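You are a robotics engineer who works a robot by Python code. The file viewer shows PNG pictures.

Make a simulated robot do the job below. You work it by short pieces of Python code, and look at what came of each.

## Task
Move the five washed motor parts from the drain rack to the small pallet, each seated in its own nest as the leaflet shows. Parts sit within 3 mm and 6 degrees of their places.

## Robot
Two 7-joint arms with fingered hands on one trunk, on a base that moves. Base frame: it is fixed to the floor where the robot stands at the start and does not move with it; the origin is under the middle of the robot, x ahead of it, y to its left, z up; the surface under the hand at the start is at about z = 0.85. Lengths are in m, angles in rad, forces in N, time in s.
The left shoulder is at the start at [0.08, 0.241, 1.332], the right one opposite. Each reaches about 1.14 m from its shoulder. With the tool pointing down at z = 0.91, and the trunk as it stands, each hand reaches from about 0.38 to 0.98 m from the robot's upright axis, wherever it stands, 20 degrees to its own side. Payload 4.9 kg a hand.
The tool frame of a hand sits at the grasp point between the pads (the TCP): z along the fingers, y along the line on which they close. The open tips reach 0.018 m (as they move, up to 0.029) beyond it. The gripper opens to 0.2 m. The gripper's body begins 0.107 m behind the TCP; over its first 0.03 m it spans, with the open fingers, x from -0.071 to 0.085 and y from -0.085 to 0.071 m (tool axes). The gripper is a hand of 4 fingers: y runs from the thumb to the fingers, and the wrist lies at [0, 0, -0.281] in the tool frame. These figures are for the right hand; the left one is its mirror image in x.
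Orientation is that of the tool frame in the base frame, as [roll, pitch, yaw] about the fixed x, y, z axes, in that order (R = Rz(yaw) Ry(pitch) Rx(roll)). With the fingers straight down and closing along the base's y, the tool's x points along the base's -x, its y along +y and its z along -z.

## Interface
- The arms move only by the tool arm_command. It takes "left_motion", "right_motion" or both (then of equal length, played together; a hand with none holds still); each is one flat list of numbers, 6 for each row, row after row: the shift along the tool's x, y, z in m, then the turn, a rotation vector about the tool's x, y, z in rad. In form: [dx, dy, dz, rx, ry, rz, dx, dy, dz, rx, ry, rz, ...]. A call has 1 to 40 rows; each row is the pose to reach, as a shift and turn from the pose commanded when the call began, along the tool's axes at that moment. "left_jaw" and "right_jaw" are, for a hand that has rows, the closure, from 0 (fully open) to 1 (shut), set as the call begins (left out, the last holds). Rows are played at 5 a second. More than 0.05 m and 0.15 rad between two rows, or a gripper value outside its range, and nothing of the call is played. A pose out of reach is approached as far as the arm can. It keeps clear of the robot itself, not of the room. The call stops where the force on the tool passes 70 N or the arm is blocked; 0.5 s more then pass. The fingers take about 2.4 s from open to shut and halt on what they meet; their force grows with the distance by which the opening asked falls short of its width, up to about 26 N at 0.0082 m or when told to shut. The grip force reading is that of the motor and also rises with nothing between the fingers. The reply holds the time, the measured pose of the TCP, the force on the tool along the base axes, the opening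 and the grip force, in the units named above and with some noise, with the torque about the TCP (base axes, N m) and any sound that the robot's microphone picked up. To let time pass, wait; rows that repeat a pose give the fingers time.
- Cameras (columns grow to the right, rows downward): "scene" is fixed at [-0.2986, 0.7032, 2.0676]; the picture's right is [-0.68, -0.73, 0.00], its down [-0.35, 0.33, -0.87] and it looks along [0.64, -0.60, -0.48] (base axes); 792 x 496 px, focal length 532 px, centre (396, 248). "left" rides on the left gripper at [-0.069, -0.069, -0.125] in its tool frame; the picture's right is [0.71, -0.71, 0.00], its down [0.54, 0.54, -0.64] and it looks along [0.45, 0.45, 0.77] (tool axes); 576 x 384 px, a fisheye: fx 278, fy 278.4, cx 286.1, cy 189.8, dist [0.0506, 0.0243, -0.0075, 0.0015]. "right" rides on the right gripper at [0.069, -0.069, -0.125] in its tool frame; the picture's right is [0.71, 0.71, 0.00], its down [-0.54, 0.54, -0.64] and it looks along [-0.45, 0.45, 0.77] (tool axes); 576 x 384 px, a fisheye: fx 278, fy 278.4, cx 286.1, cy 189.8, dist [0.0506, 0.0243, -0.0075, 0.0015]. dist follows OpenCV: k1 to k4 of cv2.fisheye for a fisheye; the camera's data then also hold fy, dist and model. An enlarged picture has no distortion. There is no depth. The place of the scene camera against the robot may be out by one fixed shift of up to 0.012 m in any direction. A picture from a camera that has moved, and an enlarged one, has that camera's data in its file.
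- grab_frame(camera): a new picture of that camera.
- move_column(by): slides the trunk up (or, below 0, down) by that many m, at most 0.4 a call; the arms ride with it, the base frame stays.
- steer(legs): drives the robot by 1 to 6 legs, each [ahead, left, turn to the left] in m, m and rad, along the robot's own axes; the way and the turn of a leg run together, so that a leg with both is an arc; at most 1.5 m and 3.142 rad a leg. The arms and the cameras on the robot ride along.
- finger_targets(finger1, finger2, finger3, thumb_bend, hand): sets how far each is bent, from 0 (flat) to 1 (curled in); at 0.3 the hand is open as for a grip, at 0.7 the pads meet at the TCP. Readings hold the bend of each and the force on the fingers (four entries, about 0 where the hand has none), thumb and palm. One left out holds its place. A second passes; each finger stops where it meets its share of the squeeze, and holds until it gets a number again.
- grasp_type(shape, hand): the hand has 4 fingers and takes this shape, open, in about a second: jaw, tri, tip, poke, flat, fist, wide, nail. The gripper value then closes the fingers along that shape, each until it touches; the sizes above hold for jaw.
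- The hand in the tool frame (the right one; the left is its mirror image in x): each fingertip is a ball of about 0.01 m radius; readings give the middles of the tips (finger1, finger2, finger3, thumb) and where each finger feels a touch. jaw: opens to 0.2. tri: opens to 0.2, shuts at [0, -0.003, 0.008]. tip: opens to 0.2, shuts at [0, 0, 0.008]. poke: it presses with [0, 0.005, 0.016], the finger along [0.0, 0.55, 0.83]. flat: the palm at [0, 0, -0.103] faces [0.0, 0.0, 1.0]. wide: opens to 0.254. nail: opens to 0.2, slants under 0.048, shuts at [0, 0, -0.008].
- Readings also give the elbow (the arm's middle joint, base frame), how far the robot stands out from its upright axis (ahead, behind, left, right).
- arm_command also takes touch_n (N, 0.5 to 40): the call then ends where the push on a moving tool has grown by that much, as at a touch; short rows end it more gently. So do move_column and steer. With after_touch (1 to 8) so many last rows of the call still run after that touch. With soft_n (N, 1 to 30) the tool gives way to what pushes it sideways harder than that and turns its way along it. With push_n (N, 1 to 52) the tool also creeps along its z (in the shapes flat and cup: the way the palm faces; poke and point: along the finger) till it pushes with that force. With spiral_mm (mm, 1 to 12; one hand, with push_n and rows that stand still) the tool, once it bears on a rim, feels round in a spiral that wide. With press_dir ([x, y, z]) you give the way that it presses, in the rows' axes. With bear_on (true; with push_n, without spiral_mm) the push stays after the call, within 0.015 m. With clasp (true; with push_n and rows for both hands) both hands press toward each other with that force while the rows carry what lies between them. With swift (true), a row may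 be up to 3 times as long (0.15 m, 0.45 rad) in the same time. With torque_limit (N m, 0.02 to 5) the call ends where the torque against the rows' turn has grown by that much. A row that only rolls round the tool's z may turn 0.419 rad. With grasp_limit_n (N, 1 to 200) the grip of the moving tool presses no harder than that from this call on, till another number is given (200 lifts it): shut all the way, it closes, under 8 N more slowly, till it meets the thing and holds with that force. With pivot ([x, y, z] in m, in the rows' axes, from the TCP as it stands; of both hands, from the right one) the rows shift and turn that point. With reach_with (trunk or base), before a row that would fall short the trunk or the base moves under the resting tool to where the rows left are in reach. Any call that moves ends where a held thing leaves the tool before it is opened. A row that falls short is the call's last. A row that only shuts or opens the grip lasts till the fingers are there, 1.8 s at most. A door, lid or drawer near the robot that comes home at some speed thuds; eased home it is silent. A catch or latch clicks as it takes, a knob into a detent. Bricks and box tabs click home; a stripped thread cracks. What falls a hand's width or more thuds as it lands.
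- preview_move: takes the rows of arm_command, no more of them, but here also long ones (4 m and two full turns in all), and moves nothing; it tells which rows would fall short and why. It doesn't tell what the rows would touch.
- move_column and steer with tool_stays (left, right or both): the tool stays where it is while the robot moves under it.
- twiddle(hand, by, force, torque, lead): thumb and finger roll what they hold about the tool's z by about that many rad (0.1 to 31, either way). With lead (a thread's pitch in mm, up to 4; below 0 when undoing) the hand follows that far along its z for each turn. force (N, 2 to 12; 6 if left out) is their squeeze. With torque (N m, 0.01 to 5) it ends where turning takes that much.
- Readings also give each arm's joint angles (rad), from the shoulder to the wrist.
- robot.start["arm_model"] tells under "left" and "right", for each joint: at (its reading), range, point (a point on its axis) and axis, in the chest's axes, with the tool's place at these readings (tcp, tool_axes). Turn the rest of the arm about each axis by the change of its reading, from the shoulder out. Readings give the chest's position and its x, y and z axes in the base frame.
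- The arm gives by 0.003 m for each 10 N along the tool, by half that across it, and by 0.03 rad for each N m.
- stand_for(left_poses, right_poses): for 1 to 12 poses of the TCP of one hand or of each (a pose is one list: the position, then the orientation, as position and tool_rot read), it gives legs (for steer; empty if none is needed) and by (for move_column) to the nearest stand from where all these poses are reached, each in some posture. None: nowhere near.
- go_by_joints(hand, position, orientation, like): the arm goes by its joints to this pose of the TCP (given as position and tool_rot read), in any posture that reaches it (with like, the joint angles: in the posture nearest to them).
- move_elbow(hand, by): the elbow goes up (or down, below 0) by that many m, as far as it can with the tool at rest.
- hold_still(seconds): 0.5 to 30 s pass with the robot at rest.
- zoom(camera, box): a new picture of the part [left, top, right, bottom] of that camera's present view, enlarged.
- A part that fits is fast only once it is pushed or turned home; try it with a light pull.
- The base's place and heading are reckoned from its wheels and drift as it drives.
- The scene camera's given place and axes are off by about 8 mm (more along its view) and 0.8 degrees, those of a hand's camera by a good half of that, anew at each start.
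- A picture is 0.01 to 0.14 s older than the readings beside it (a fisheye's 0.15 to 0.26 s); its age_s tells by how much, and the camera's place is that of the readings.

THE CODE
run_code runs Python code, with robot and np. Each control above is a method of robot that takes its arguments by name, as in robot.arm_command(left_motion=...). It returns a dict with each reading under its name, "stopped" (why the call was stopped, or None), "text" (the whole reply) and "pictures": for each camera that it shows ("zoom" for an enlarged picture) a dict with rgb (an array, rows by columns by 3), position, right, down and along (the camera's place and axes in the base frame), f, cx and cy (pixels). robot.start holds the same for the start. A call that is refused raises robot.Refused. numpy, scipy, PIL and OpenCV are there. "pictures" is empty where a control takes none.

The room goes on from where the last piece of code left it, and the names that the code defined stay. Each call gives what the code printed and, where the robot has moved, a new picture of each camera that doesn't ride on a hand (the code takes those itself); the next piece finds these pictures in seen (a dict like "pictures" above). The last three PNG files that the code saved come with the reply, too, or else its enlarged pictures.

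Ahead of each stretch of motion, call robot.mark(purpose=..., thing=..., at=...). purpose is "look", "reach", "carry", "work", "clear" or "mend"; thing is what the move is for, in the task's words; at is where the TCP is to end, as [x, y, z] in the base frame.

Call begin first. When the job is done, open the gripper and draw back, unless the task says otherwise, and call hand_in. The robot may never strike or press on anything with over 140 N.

Request:
begin()

```text
The code runs in /workdir/runs/start0.
t: 0.0
left_position: [0.7045, 0.4083, 1.1681]
left_tool_rot: [-3.141, -0.002, 3.141]
left_wrist_force: [-0.4, -0.7, 0.0]
left_moment: [-0.02, -0.01, -0.01]
left_width: 0.1998
left_grip_force: 0.2
left_shape: jaw
left_bend: [0.3, 0.3, 0.3, 0.3]
left_finger forces: [0.1, 0.0, 0.0, 0.0, 0.0, 0.0]
left_fingertips: [[-0.1094, 0.0001, 0.008], [-0.0006, 0.1097, 0.0076], [0.1103, -0.0001, 0.0084], [0.0, -0.1095, 0.0079]]
left_joint angles: [0.962, 1.415, -1.127, 1.63, 1.424, -2.014, 2.169]
left_elbow: [0.3666, 0.583, 1.2803]
right_position: [0.6324, -0.1624, 1.2389]
right_tool_rot: [-3.139, -0.002, 3.141]
right_wrist_force: [-0.1, -0.2, 0.4]
right_moment: [0.0, -0.01, 0.02]
right_width: 0.1997
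right_grip_force: 0.0
right_shape: jaw
right_bend: [0.3, 0.3, 0.3, 0.3]
right_finger forces: [0.0, 0.1, 0.0, 0.0, 0.1, 0.0]
right_fingertips: [[0.1087, 0.0007, 0.0075], [0.0008, 0.1096, 0.0083], [-0.1095, 0.0002, 0.008], [0.0, -0.1105, 0.0082]]
right_joint angles: [0.682, 1.552, -1.115, 1.852, 1.682, -2.012, -0.38]
right_elbow: [0.4521, -0.4925, 1.3408]
trunk travel left (down, up): [-0.35, 0.49]
robot x, y, heading: [-0.0011, -0.0007, 0.001]
stands out: [0.825, 0.3, 0.675, 0.581]
chest position: [0.0064, 0.0015, 1.331]
chest axes: [[1.0, 0.0, -0.005], [0.0, 1.0, -0.0008], [0.005, 0.0008, 1.0]]
at 0 s; pictures: scene
```

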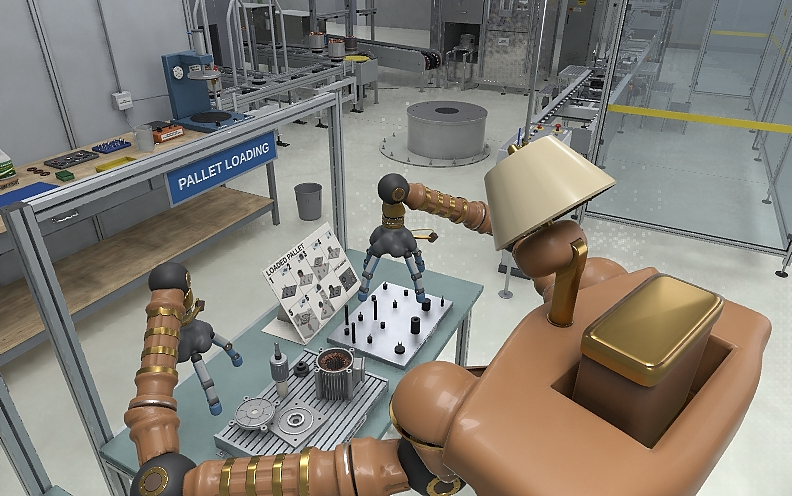

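```python
from PIL import Image
import cv2
def save(p,name):
    Image.fromarray(np.asarray(p['rgb']).astype(np.uint8)).save(name)
def cam(p): return {k:v for k,v in p.items() if k!='rgb'}
Z={}
for n,b in dict(leaf=[250,215,380,350],rack=[205,330,400,470],pal=[320,270,465,380]).items():
    r=robot.zoom(camera='scene',box=b)
    Z[n]=r['pictures']['zoom']; save(Z[n],n+'.png'); print(n,Z[n]['rgb'].shape,cam(Z[n]))
print(r['text'])
print(robot.start.keys()); print(robot.start['arm_model'])
```

```text
leaf (496, 792, 3) {'position': array([-0.2986,  0.7032,  2.0676]), 'right': array([-0.6829, -0.7305,  0.    ]), 'down': array([-0.3542,  0.3311, -0.8746]), 'along': array([ 0.6389, -0.5972, -0.4849]), 'f': 1954.7, 'cx': 693.6, 'cy': 121.2, 'age_s': 0.02}
rack (496, 792, 3) {'position': array([-0.2986,  0.7032,  2.0676]), 'right': array([-0.6829, -0.7305,  0.    ]), 'down': array([-0.3542,  0.3311, -0.8746]), 'along': array([ 0.6389, -0.5972, -0.4849]), 'f': 1884.9, 'cx': 727.3, 'cy': -290.5, 'age_s': 0.02}
pal (496, 792, 3) {'position': array([-0.2986,  0.7032,  2.0676]), 'right': array([-0.6829, -0.7305,  0.    ]), 'down': array([-0.3542,  0.3311, -0.8746]), 'along': array([ 0.6389, -0.5972, -0.4849]), 'f': 2399.0, 'cx': 411.8, 'cy': -99.2, 'age_s': 0.02}
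4.51 times; it has an f, cx and cy of its own
dict_keys(['stopped', 'text', 't', 'left_position', 'left_tool_rot', 'left_wrist_force', 'left_moment', 'left_width', 'left_grip_force', 'left_shape', 'left_bend', 'left_finger forces', 'left_fingertips', 'left_joint angles', 'left_elbow', 'right_position', 'right_tool_rot', 'right_wrist_force', 'right_moment', 'right_width', 'right_grip_force', 'right_shape', 'right_bend', 'right_finger forces', 'right_fingertips', 'right_joint angles', 'right_elbow', 'trunk travel left (down, up)', 'robot x, y, heading', 'stands out', 'chest position', 'chest axes', 'pictures', 'arm_model'])
{'left': {'at': [0.96203, 1.41546, -1.12801, 1.62996, 1.42401, -2.01394, 2.16962], 'range': [[-1.8675, 1.8675], [-1.15192, 2.16421], [-2.56563, 2.56563], [0.03491, 2.56563], [-2.86234, 2.86234], [-2.00713, 2.00713], [-3.00197, 3.00197]], 'point': [[0.0727, 0.2398, 0.111], [0.0733, 0.2399, 0.0007], [0.1492, 0.3487, -0.0196], [0.3585, 0.5833, -0.0493], [0.4818, 0.5483, 0.003], [0.6901, 0.4052, 0.1251], [0.6908, 0.4053, 0.0551]], 'axis': [[-0.005, -0.0008, 1.0], [0.8204, -0.5718, 0.0037], [-0.5657, -0.8106, 0.1513], [0.276, -0.359, -0.8916], [-0.7422, 0.5097, -0.435], [-0.5637, -0.826, -0.006], [-0.0091, -0.0011, 1.0]], 'slides': [False, False, False, False, False, False, False], 'tcp': [0.6927, 0.4055, -0.1556], 'tool_axes': [[-1.0, 0.0, -0.0091], [0.0, 1.0, 0.0011], [0.0091, 0.0011, -1.0]]}, 'right': {'at': [0.68225, 1.55195, -1.11561, 1.85214, 1.68215, -2.01184, -0.38118], 'range': [[-1.8675, 1.8675], [-1.15192, 2.16421], [-2.56563, 2.56563], [0.03491, 2.56563], [-2.86234, 2.86234], [-2.00713, 2.00713], [-3.00197, 3.00197]], 'point': [[0.0727, -0.242, 0.1106], [0.0733, -0.242, 0.0003], [0.1774, -0.3265, -0.0017], [0.444, -0.4953, 0.0118], [0.5253, -0.4015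, 0.073], [0.6187, -0.1659, 0.1937], [0.6193, -0.1659, 0.1237]], 'axis': [[0.005, 0.0008, -1.0], [-0.6306, -0.7761, -0.0038], [0.7761, -0.6304, -0.0154], [-0.2686, -0.3525, 0.8964], [0.3326, 0.8394, 0.4298], [0.9283, -0.3719, 0.0079], [0.0086, 0.0001, -1.0]], 'slides': [False, False, False, False, False, False, False], 'tcp': [0.6211, -0.1658, -0.087], 'tool_axes': [[-1.0, -0.0001, -0.0086], [-0.0001, 1.0, 0.0001], [0.0086, 0.0001, -1.0]]}}
at 0 s; pictures: leaf.png, rack.png, pal.png
```

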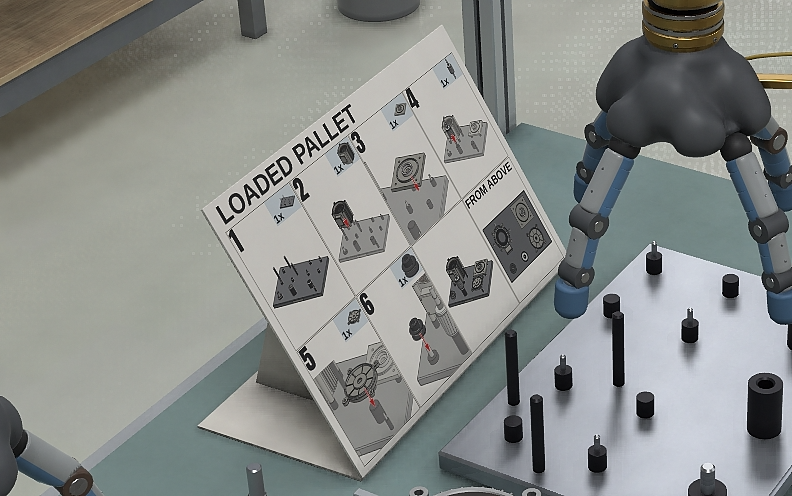

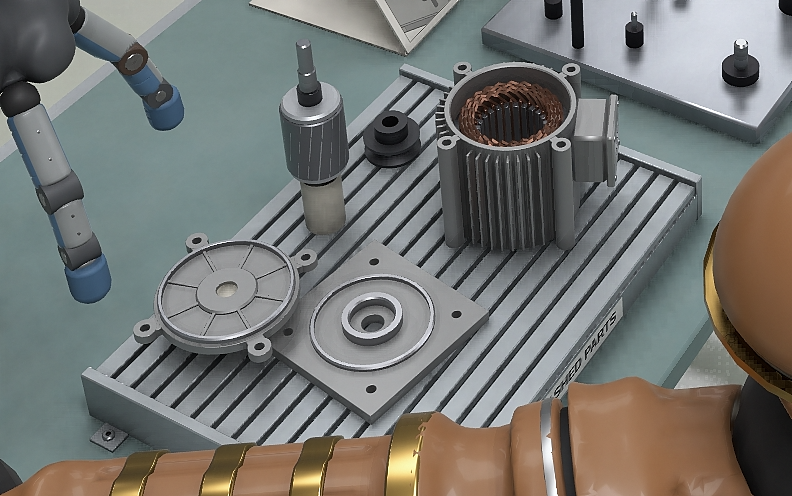

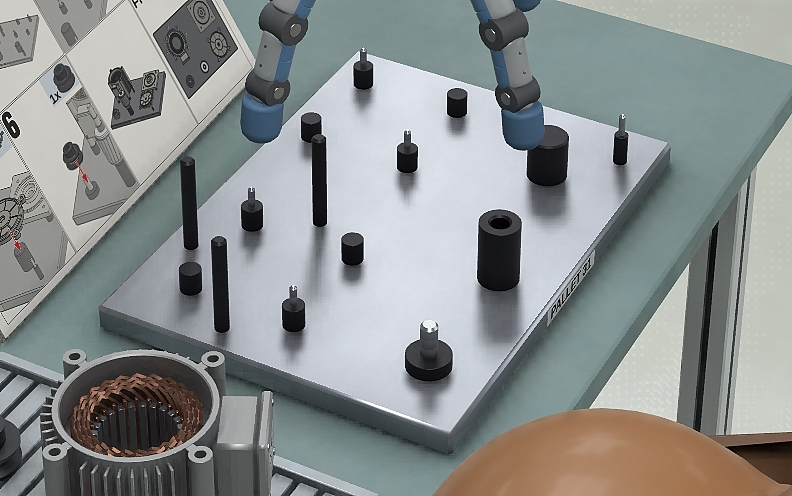

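```python
for c in ['left','right']:
    r=robot.grab_frame(camera=c); Z[c]=r['pictures'][c]; print(cam(Z[c]))
    im=Image.fromarray(Z[c]['rgb']).resize((1152,768),Image.LANCZOS); im.save(c+'.png')
r=robot.zoom(camera='scene',box=[258,225,365,345]); Z['leaf2']=r['pictures']['zoom']
Image.fromarray(Z['leaf2']['rgb']).resize((1584,992),Image.LANCZOS).save('leaf2.png')
```

```text
{'position': array([0.7737, 0.338 , 1.2932]), 'right': array([-0.7068, -0.7074,  0.0028]), 'down': array([-0.541 ,  0.5431,  0.6422]), 'along': array([-0.4557,  0.4524, -0.7666]), 'f': 278.0, 'cx': 286.1, 'cy': 189.8, 'fy': 278.4, 'dist': array([ 0.0506,  0.0243, -0.0075,  0.0015]), 'model': 'fisheye', 'age_s': 0.213}
{'position': array([ 0.5643, -0.2339,  1.3632]), 'right': array([-7.068e-01,  7.074e-01, -3.000e-04]), 'down': array([0.5431, 0.5429, 0.6406]), 'along': array([ 0.4533,  0.4527, -0.7679]), 'f': 278.0, 'cx': 286.1, 'cy': 189.8, 'fy': 278.4, 'dist': array([ 0.0506,  0.0243, -0.0075,  0.0015]), 'model': 'fisheye', 'age_s': 0.173}
at 0 s; pictures: left.png, right.png, leaf2.png
```

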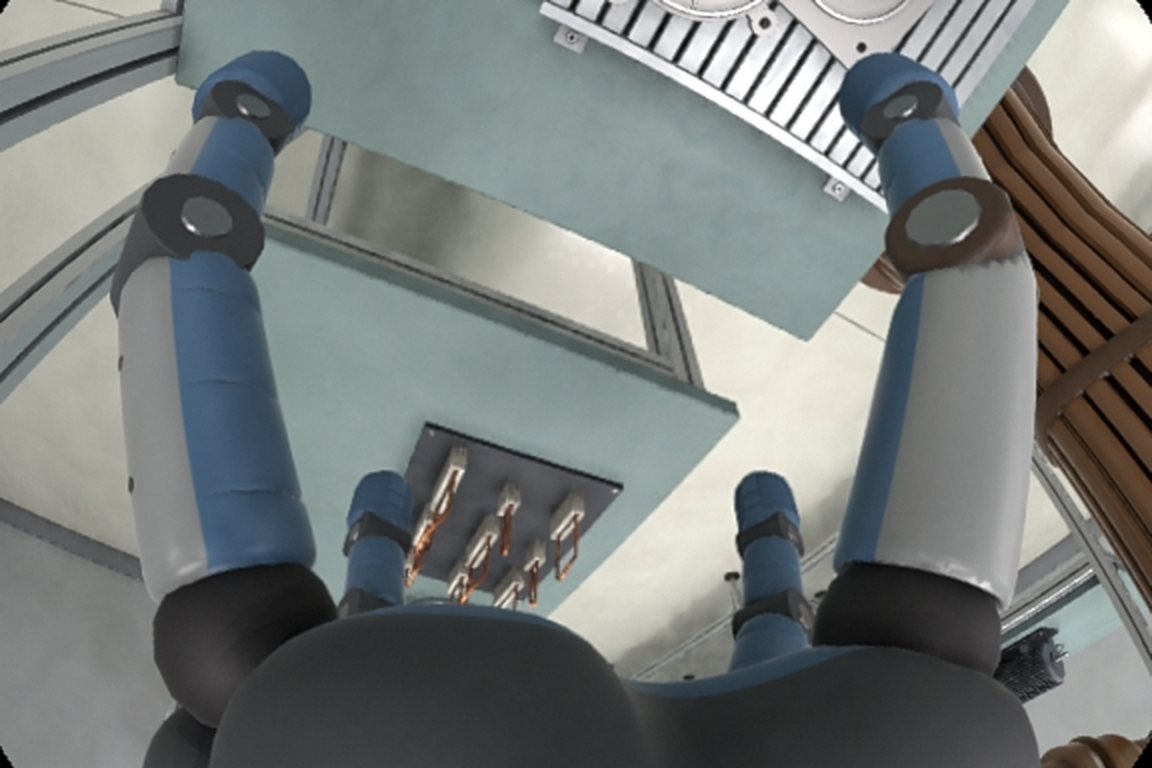

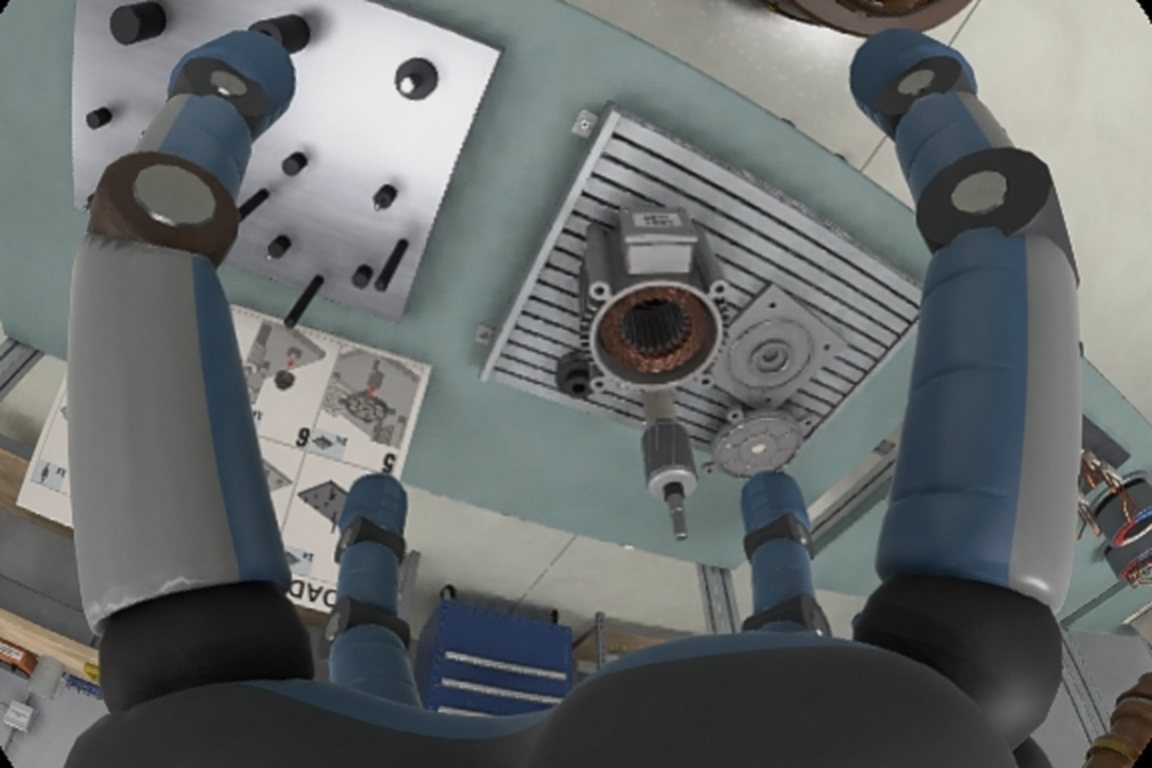

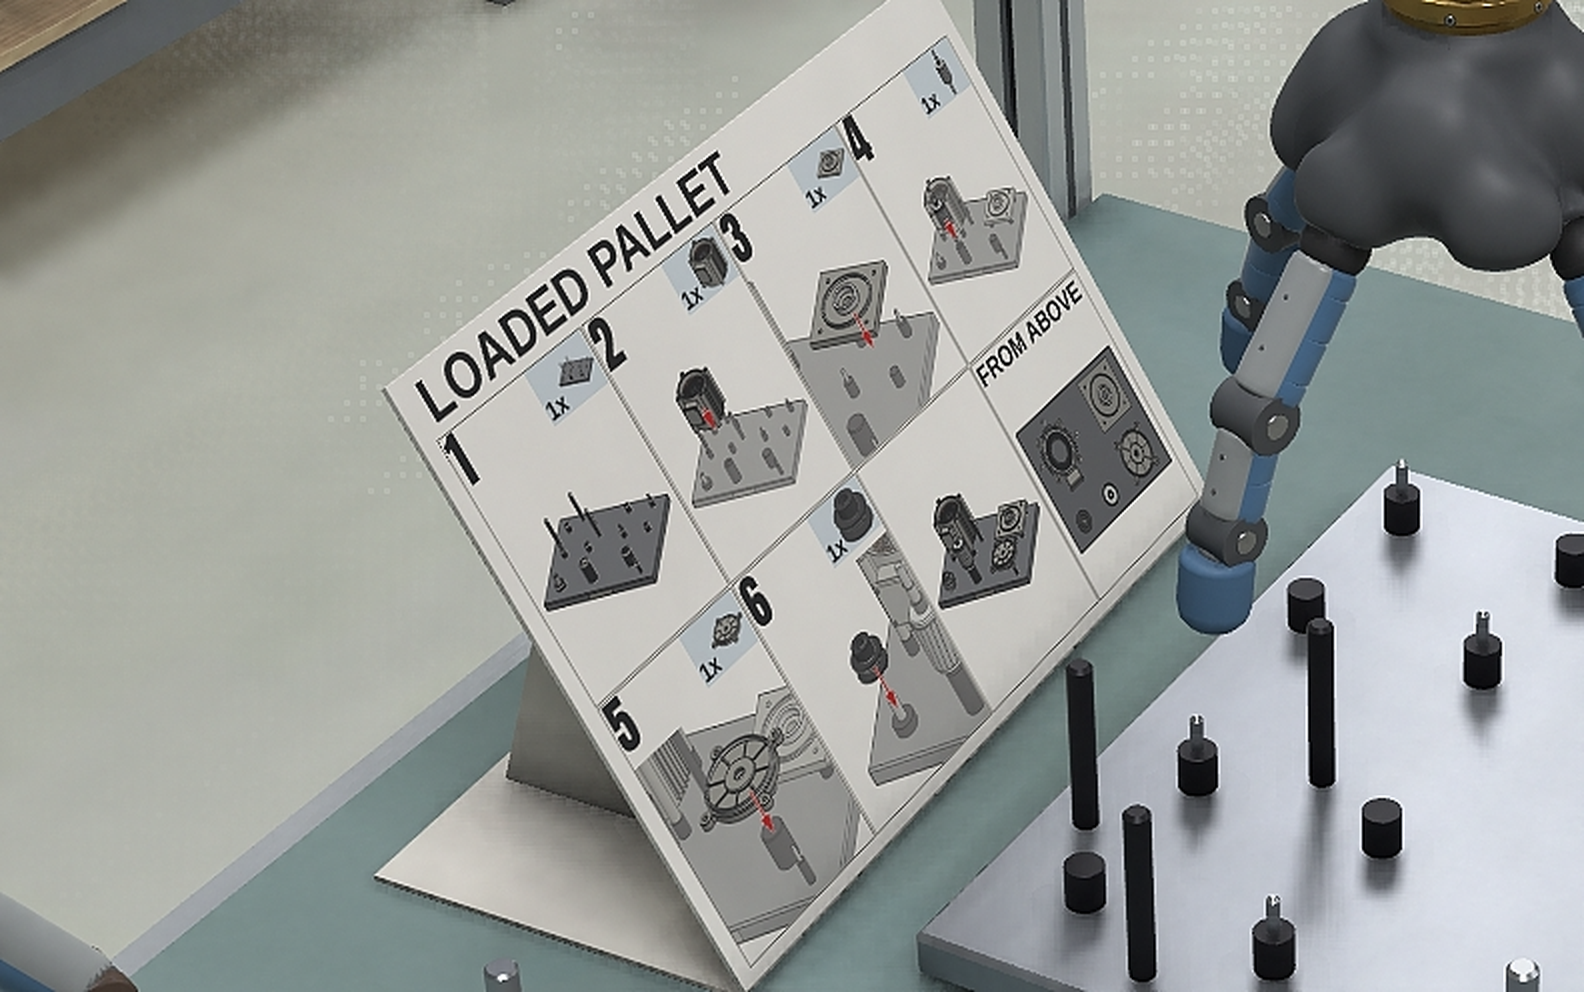

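```python
def ray(p,u,v):
    if p.get('model')=='fisheye':
        K=np.array([[p['f'],0,p['cx']],[0,p['fy'],p['cy']],[0,0,1.]])
        x,y=cv2.fisheye.undistortPoints(np.array([[[u,v]]],float),K,np.array(p['dist'],float)).ravel()
    else:
        x=(u-p['cx'])/p['f']; y=(v-p['cy'])/p.get('fy',p['f'])
    d=np.array(p['along'])+x*np.array(p['right'])+y*np.array(p['down'])
    return np.array(p['position'],float),d/np.linalg.norm(d)
def proj(p,X):
    X=np.atleast_2d(X)-np.array(p['position'])
    c=np.stack([X@p['right'],X@p['down'],X@p['along']],1)
    if p.get('model')=='fisheye':
        r=np.hypot(c[:,0],c[:,1]); th=np.arctan2(r,c[:,2]); k=p['dist']
        td=th*(1+k[0]*th**2+k[1]*th**4+k[2]*th**6+k[3]*th**8)
        return np.stack([p['f']*td*c[:,0]/np.maximum(r,1e-9)+p['cx'],p['fy']*td*c[:,1]/np.maximum(r,1e-9)+p['cy']],1)
    return np.stack([p['f']*c[:,0]/c[:,2]+p['cx'],p.get('fy',p['f'])*c[:,1]/c[:,2]+p['cy']],1)
def onz(p,u,v,z):
    o,d=ray(p,u,v); return o+d*(z-o[2])/d[2]
def zoomavg(camera,box,n=4):
    ims=[]
    for i in range(n):
        p=robot.zoom(camera=camera,box=box)['pictures']['zoom']; ims.append(p['rgb'].astype(float))
    p=dict(p); p['rgb']=np.clip(np.mean(ims,0),0,255).astype(np.uint8); return p
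A=zoomavg('scene',[250,218,382,300]); B=zoomavg('scene',[250,268,382,350])
print(cam(A),cam(B))
L=Z['leaf2']
# corners of leaflet in leaf2 (2x)
cs=np.array([[392,385],[935,-20],[1207,497],[750,992]])/2.
W,H=1700,1200
out=np.zeros((H,W,3),np.uint8)
for P in (A,B):
    q=(cs-[L['cx'],L['cy']])/L['f']*P['f']+[P['cx'],P['cy']]
    Hm=cv2.getPerspectiveTransform(q.astype(np.float32),np.float32([[0,0],[W,0],[W,H],[0,H]]))
    w=cv2.warpPerspective(P['rgb'],Hm,(W,H),flags=cv2.INTER_CUBIC)
    m=cv2.warpPerspective(np.ones(P['rgb'].shape[:2],np.uint8),Hm,(W,H)); m=cv2.erode(m,np.ones((15,15)))
    out[m>0]=w[m>0]
Image.fromarray(out).save('leafrect.png')
```

```text
{'position': array([-0.2986,  0.7032,  2.0676]), 'right': array([-0.6829, -0.7305,  0.    ]), 'down': array([-0.3542,  0.3311, -0.8746]), 'along': array([ 0.6389, -0.5972, -0.4849]), 'f': 3192.2, 'cx': 876.0, 'cy': 182.0, 'age_s': 0.02} {'position': array([-0.2986,  0.7032,  2.0676]), 'right': array([-0.6829, -0.7305,  0.    ]), 'down': array([-0.3542,  0.3311, -0.8746]), 'along': array([ 0.6389, -0.5972, -0.4849]), 'f': 3192.2, 'cx': 876.0, 'cy': -118.0, 'age_s': 0.02}
at 0 s; pictures: leafrect.png
```

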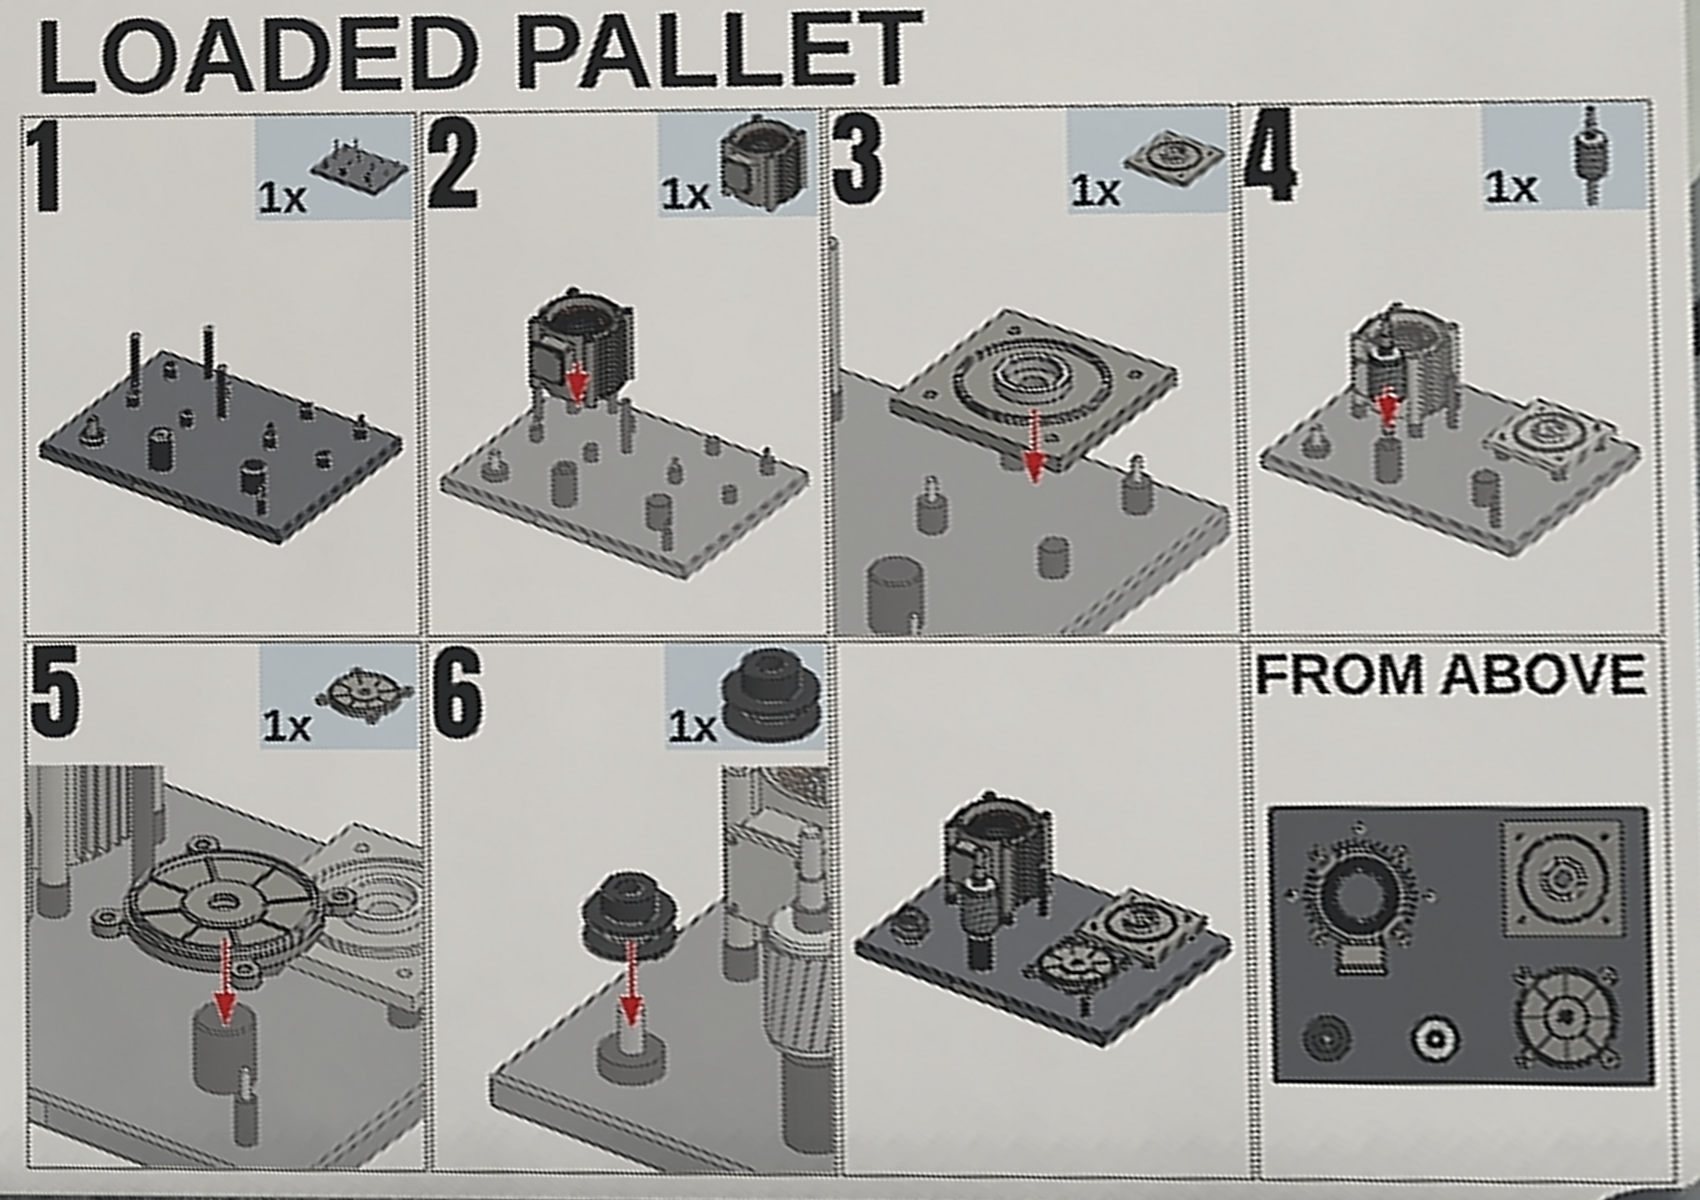

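```python
def up(p,name,s=2):
    im=Image.fromarray(p['rgb']); im.resize((int(im.width*s),int(im.height*s)),Image.LANCZOS).save(name)
S={}
S['a']=zoomavg('scene',[255,332,387,414]); up(S['a'],'sa.png')
S['b']=zoomavg('scene',[210,378,342,460]); up(S['b'],'sb.png')
S['c']=zoomavg('scene',[324,278,456,372]); up(S['c'],'sc.png')
for k in S: print(k,cam(S[k]))
```

```text
a {'position': array([-0.2986,  0.7032,  2.0676]), 'right': array([-0.6829, -0.7305,  0.    ]), 'down': array([-0.3542,  0.3311, -0.8746]), 'along': array([ 0.6389, -0.5972, -0.4849]), 'f': 3192.2, 'cx': 846.0, 'cy': -502.0, 'age_s': 0.02}
b {'position': array([-0.2986,  0.7032,  2.0676]), 'right': array([-0.6829, -0.7305,  0.    ]), 'down': array([-0.3542,  0.3311, -0.8746]), 'along': array([ 0.6389, -0.5972, -0.4849]), 'f': 3192.2, 'cx': 1116.0, 'cy': -778.0, 'age_s': 0.02}
c {'position': array([-0.2986,  0.7032,  2.0676]), 'right': array([-0.6829, -0.7305,  0.    ]), 'down': array([-0.3542,  0.3311, -0.8746]), 'along': array([ 0.6389, -0.5972, -0.4849]), 'f': 2807.3, 'cx': 427.7, 'cy': -158.3, 'age_s': 0.02}
at 0 s; pictures: sa.png, sb.png, sc.png
```

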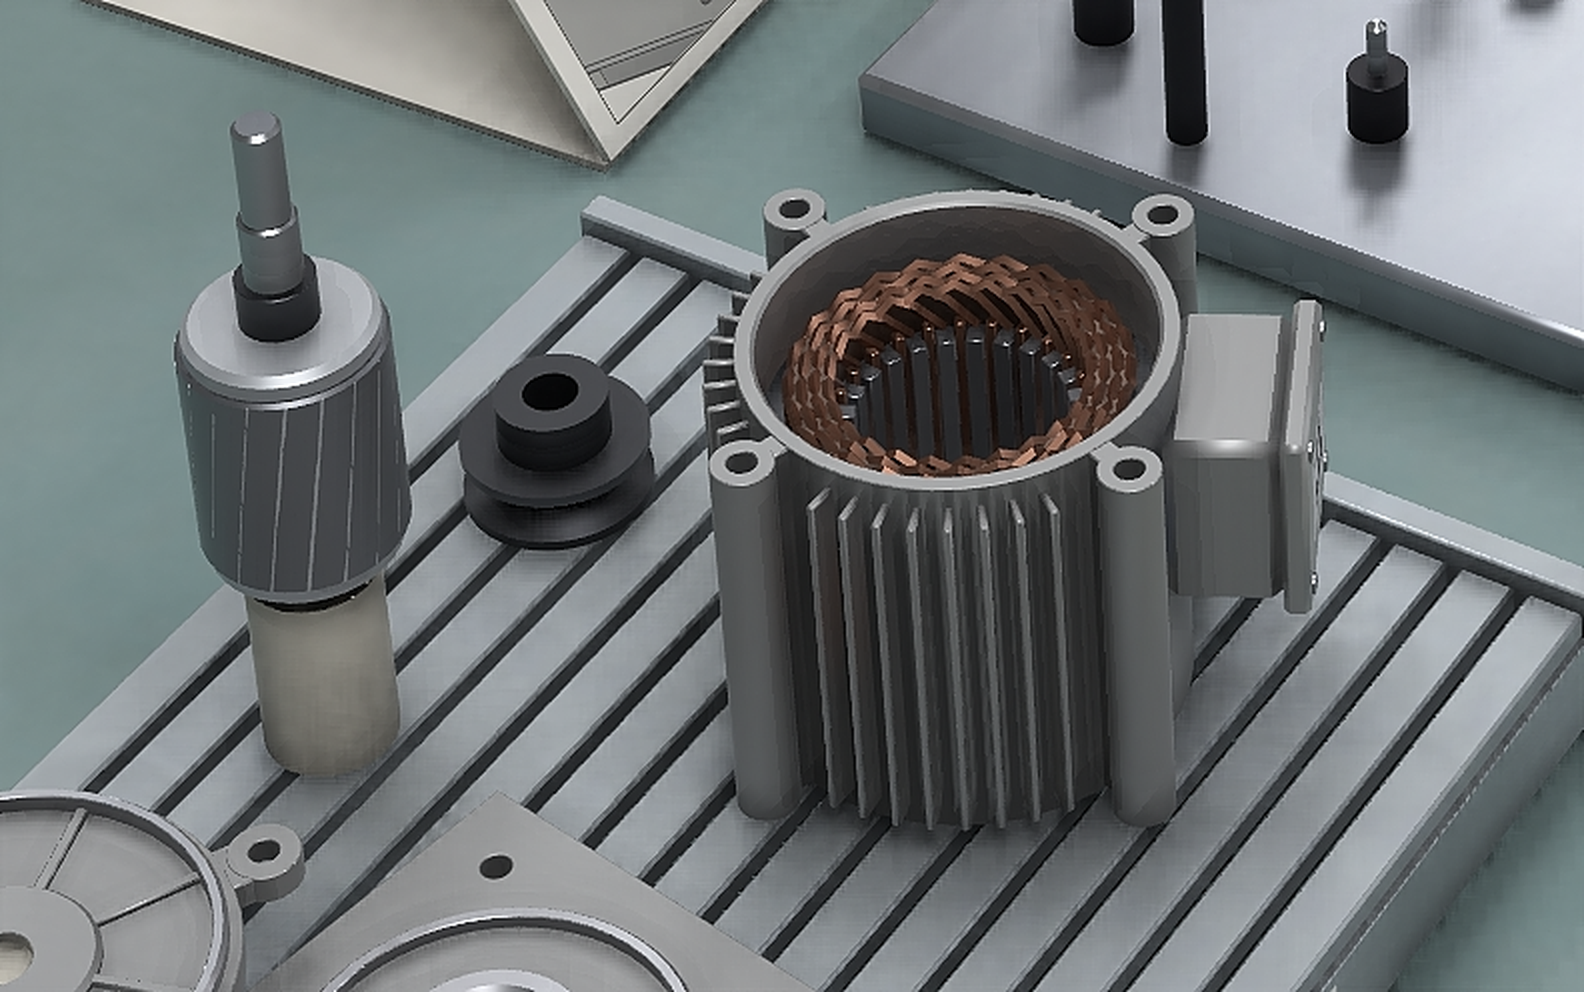

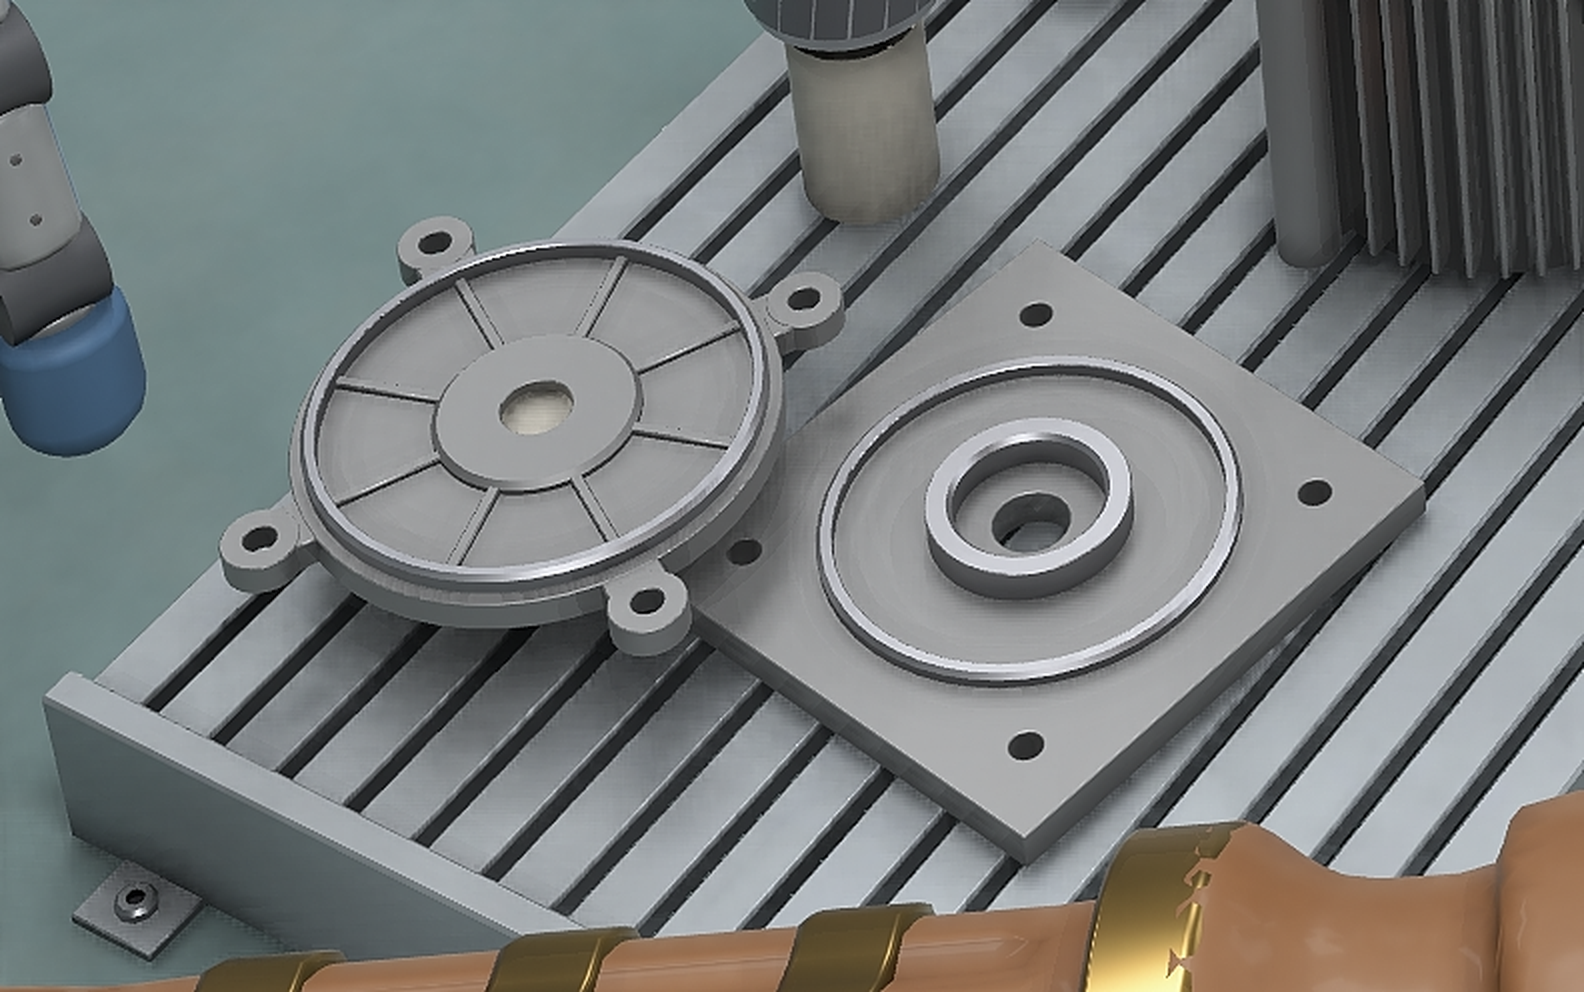

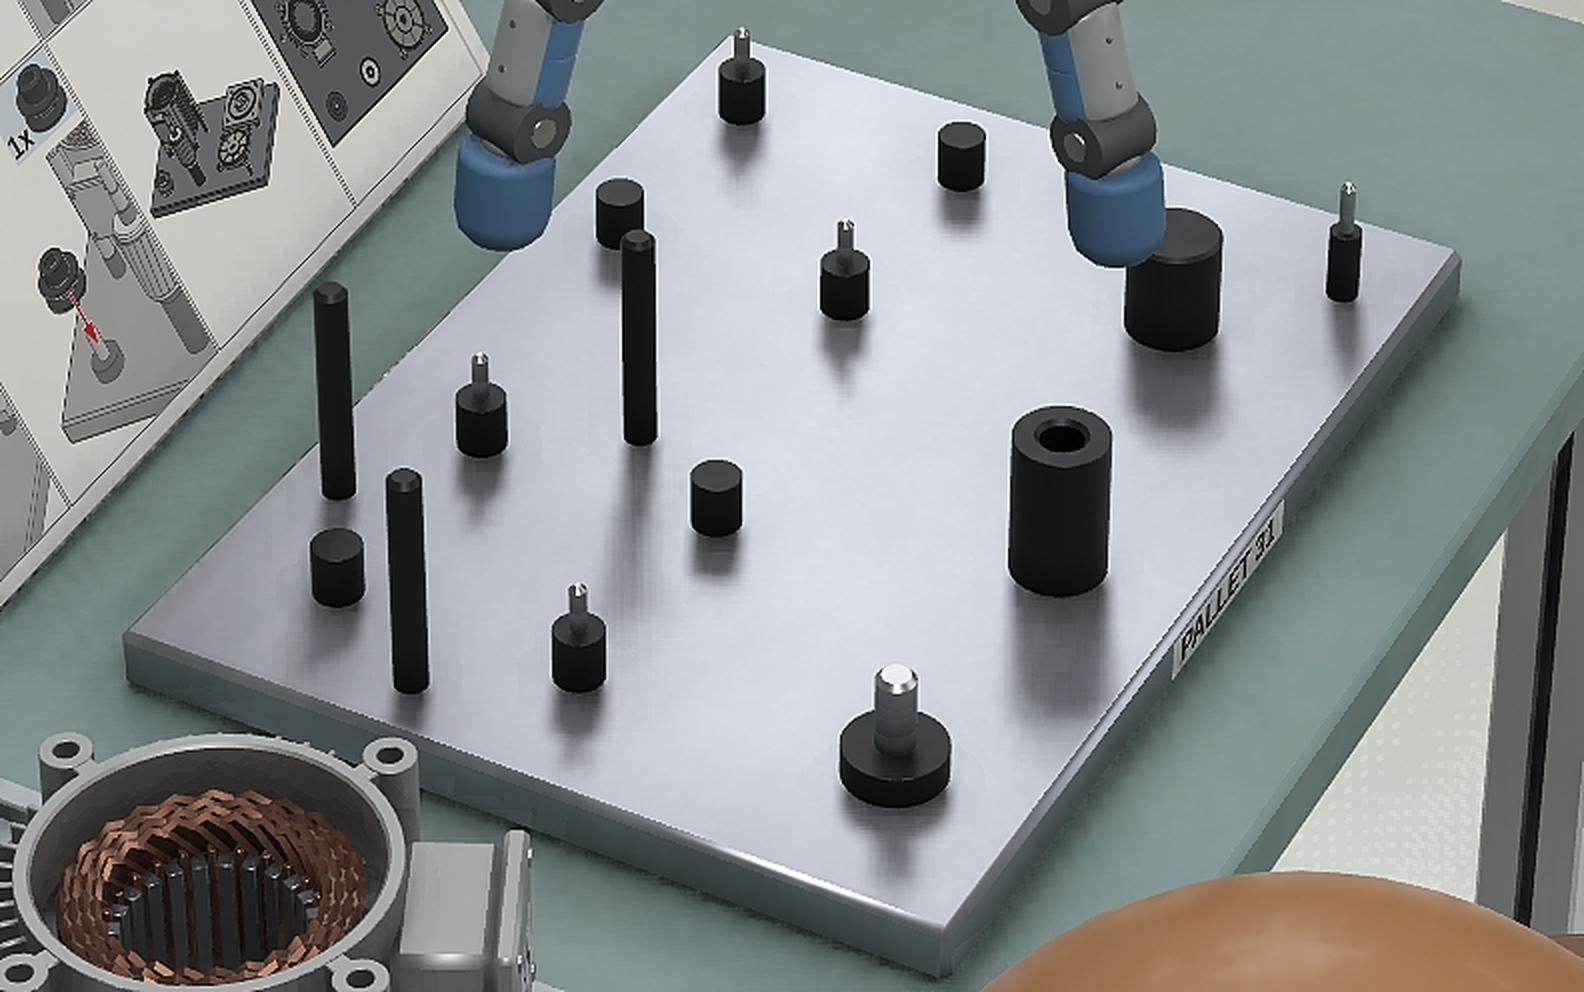

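```python
R={}
R['a']=zoomavg('right',[265,90,440,280]); up(R['a'],'ra.png')
R['b']=zoomavg('right',[100,5,260,175]); up(R['b'],'rb.png')
R['c']=zoomavg('right',[25,0,155,115]); up(R['c'],'rc.png')
for k in R: print(k,R[k]['rgb'].shape,cam(R[k]))
```

```text
a (576, 576, 3) {'position': array([ 0.5643, -0.2339,  1.3632]), 'right': array([-7.068e-01,  7.074e-01, -3.000e-04]), 'down': array([0.5431, 0.5429, 0.6406]), 'along': array([ 0.4533,  0.4527, -0.7679]), 'f': 744.4, 'cx': 83.0, 'cy': 303.5, 'age_s': 0.173}
b (576, 576, 3) {'position': array([ 0.5643, -0.2339,  1.3632]), 'right': array([-7.068e-01,  7.074e-01, -3.000e-04]), 'down': array([0.5431, 0.5429, 0.6406]), 'along': array([ 0.4533,  0.4527, -0.7679]), 'f': 697.6, 'cx': 629.9, 'cy': 612.9, 'age_s': 0.173}
c (576, 576, 3) {'position': array([ 0.5643, -0.2339,  1.3632]), 'right': array([-7.068e-01,  7.074e-01, -3.000e-04]), 'down': array([0.5431, 0.5429, 0.6406]), 'along': array([ 0.4533,  0.4527, -0.7679]), 'f': 590.9, 'cx': 879.4, 'cy': 693.5, 'age_s': 0.173}
at 0 s; pictures: ra.png, rb.png, rc.png
```

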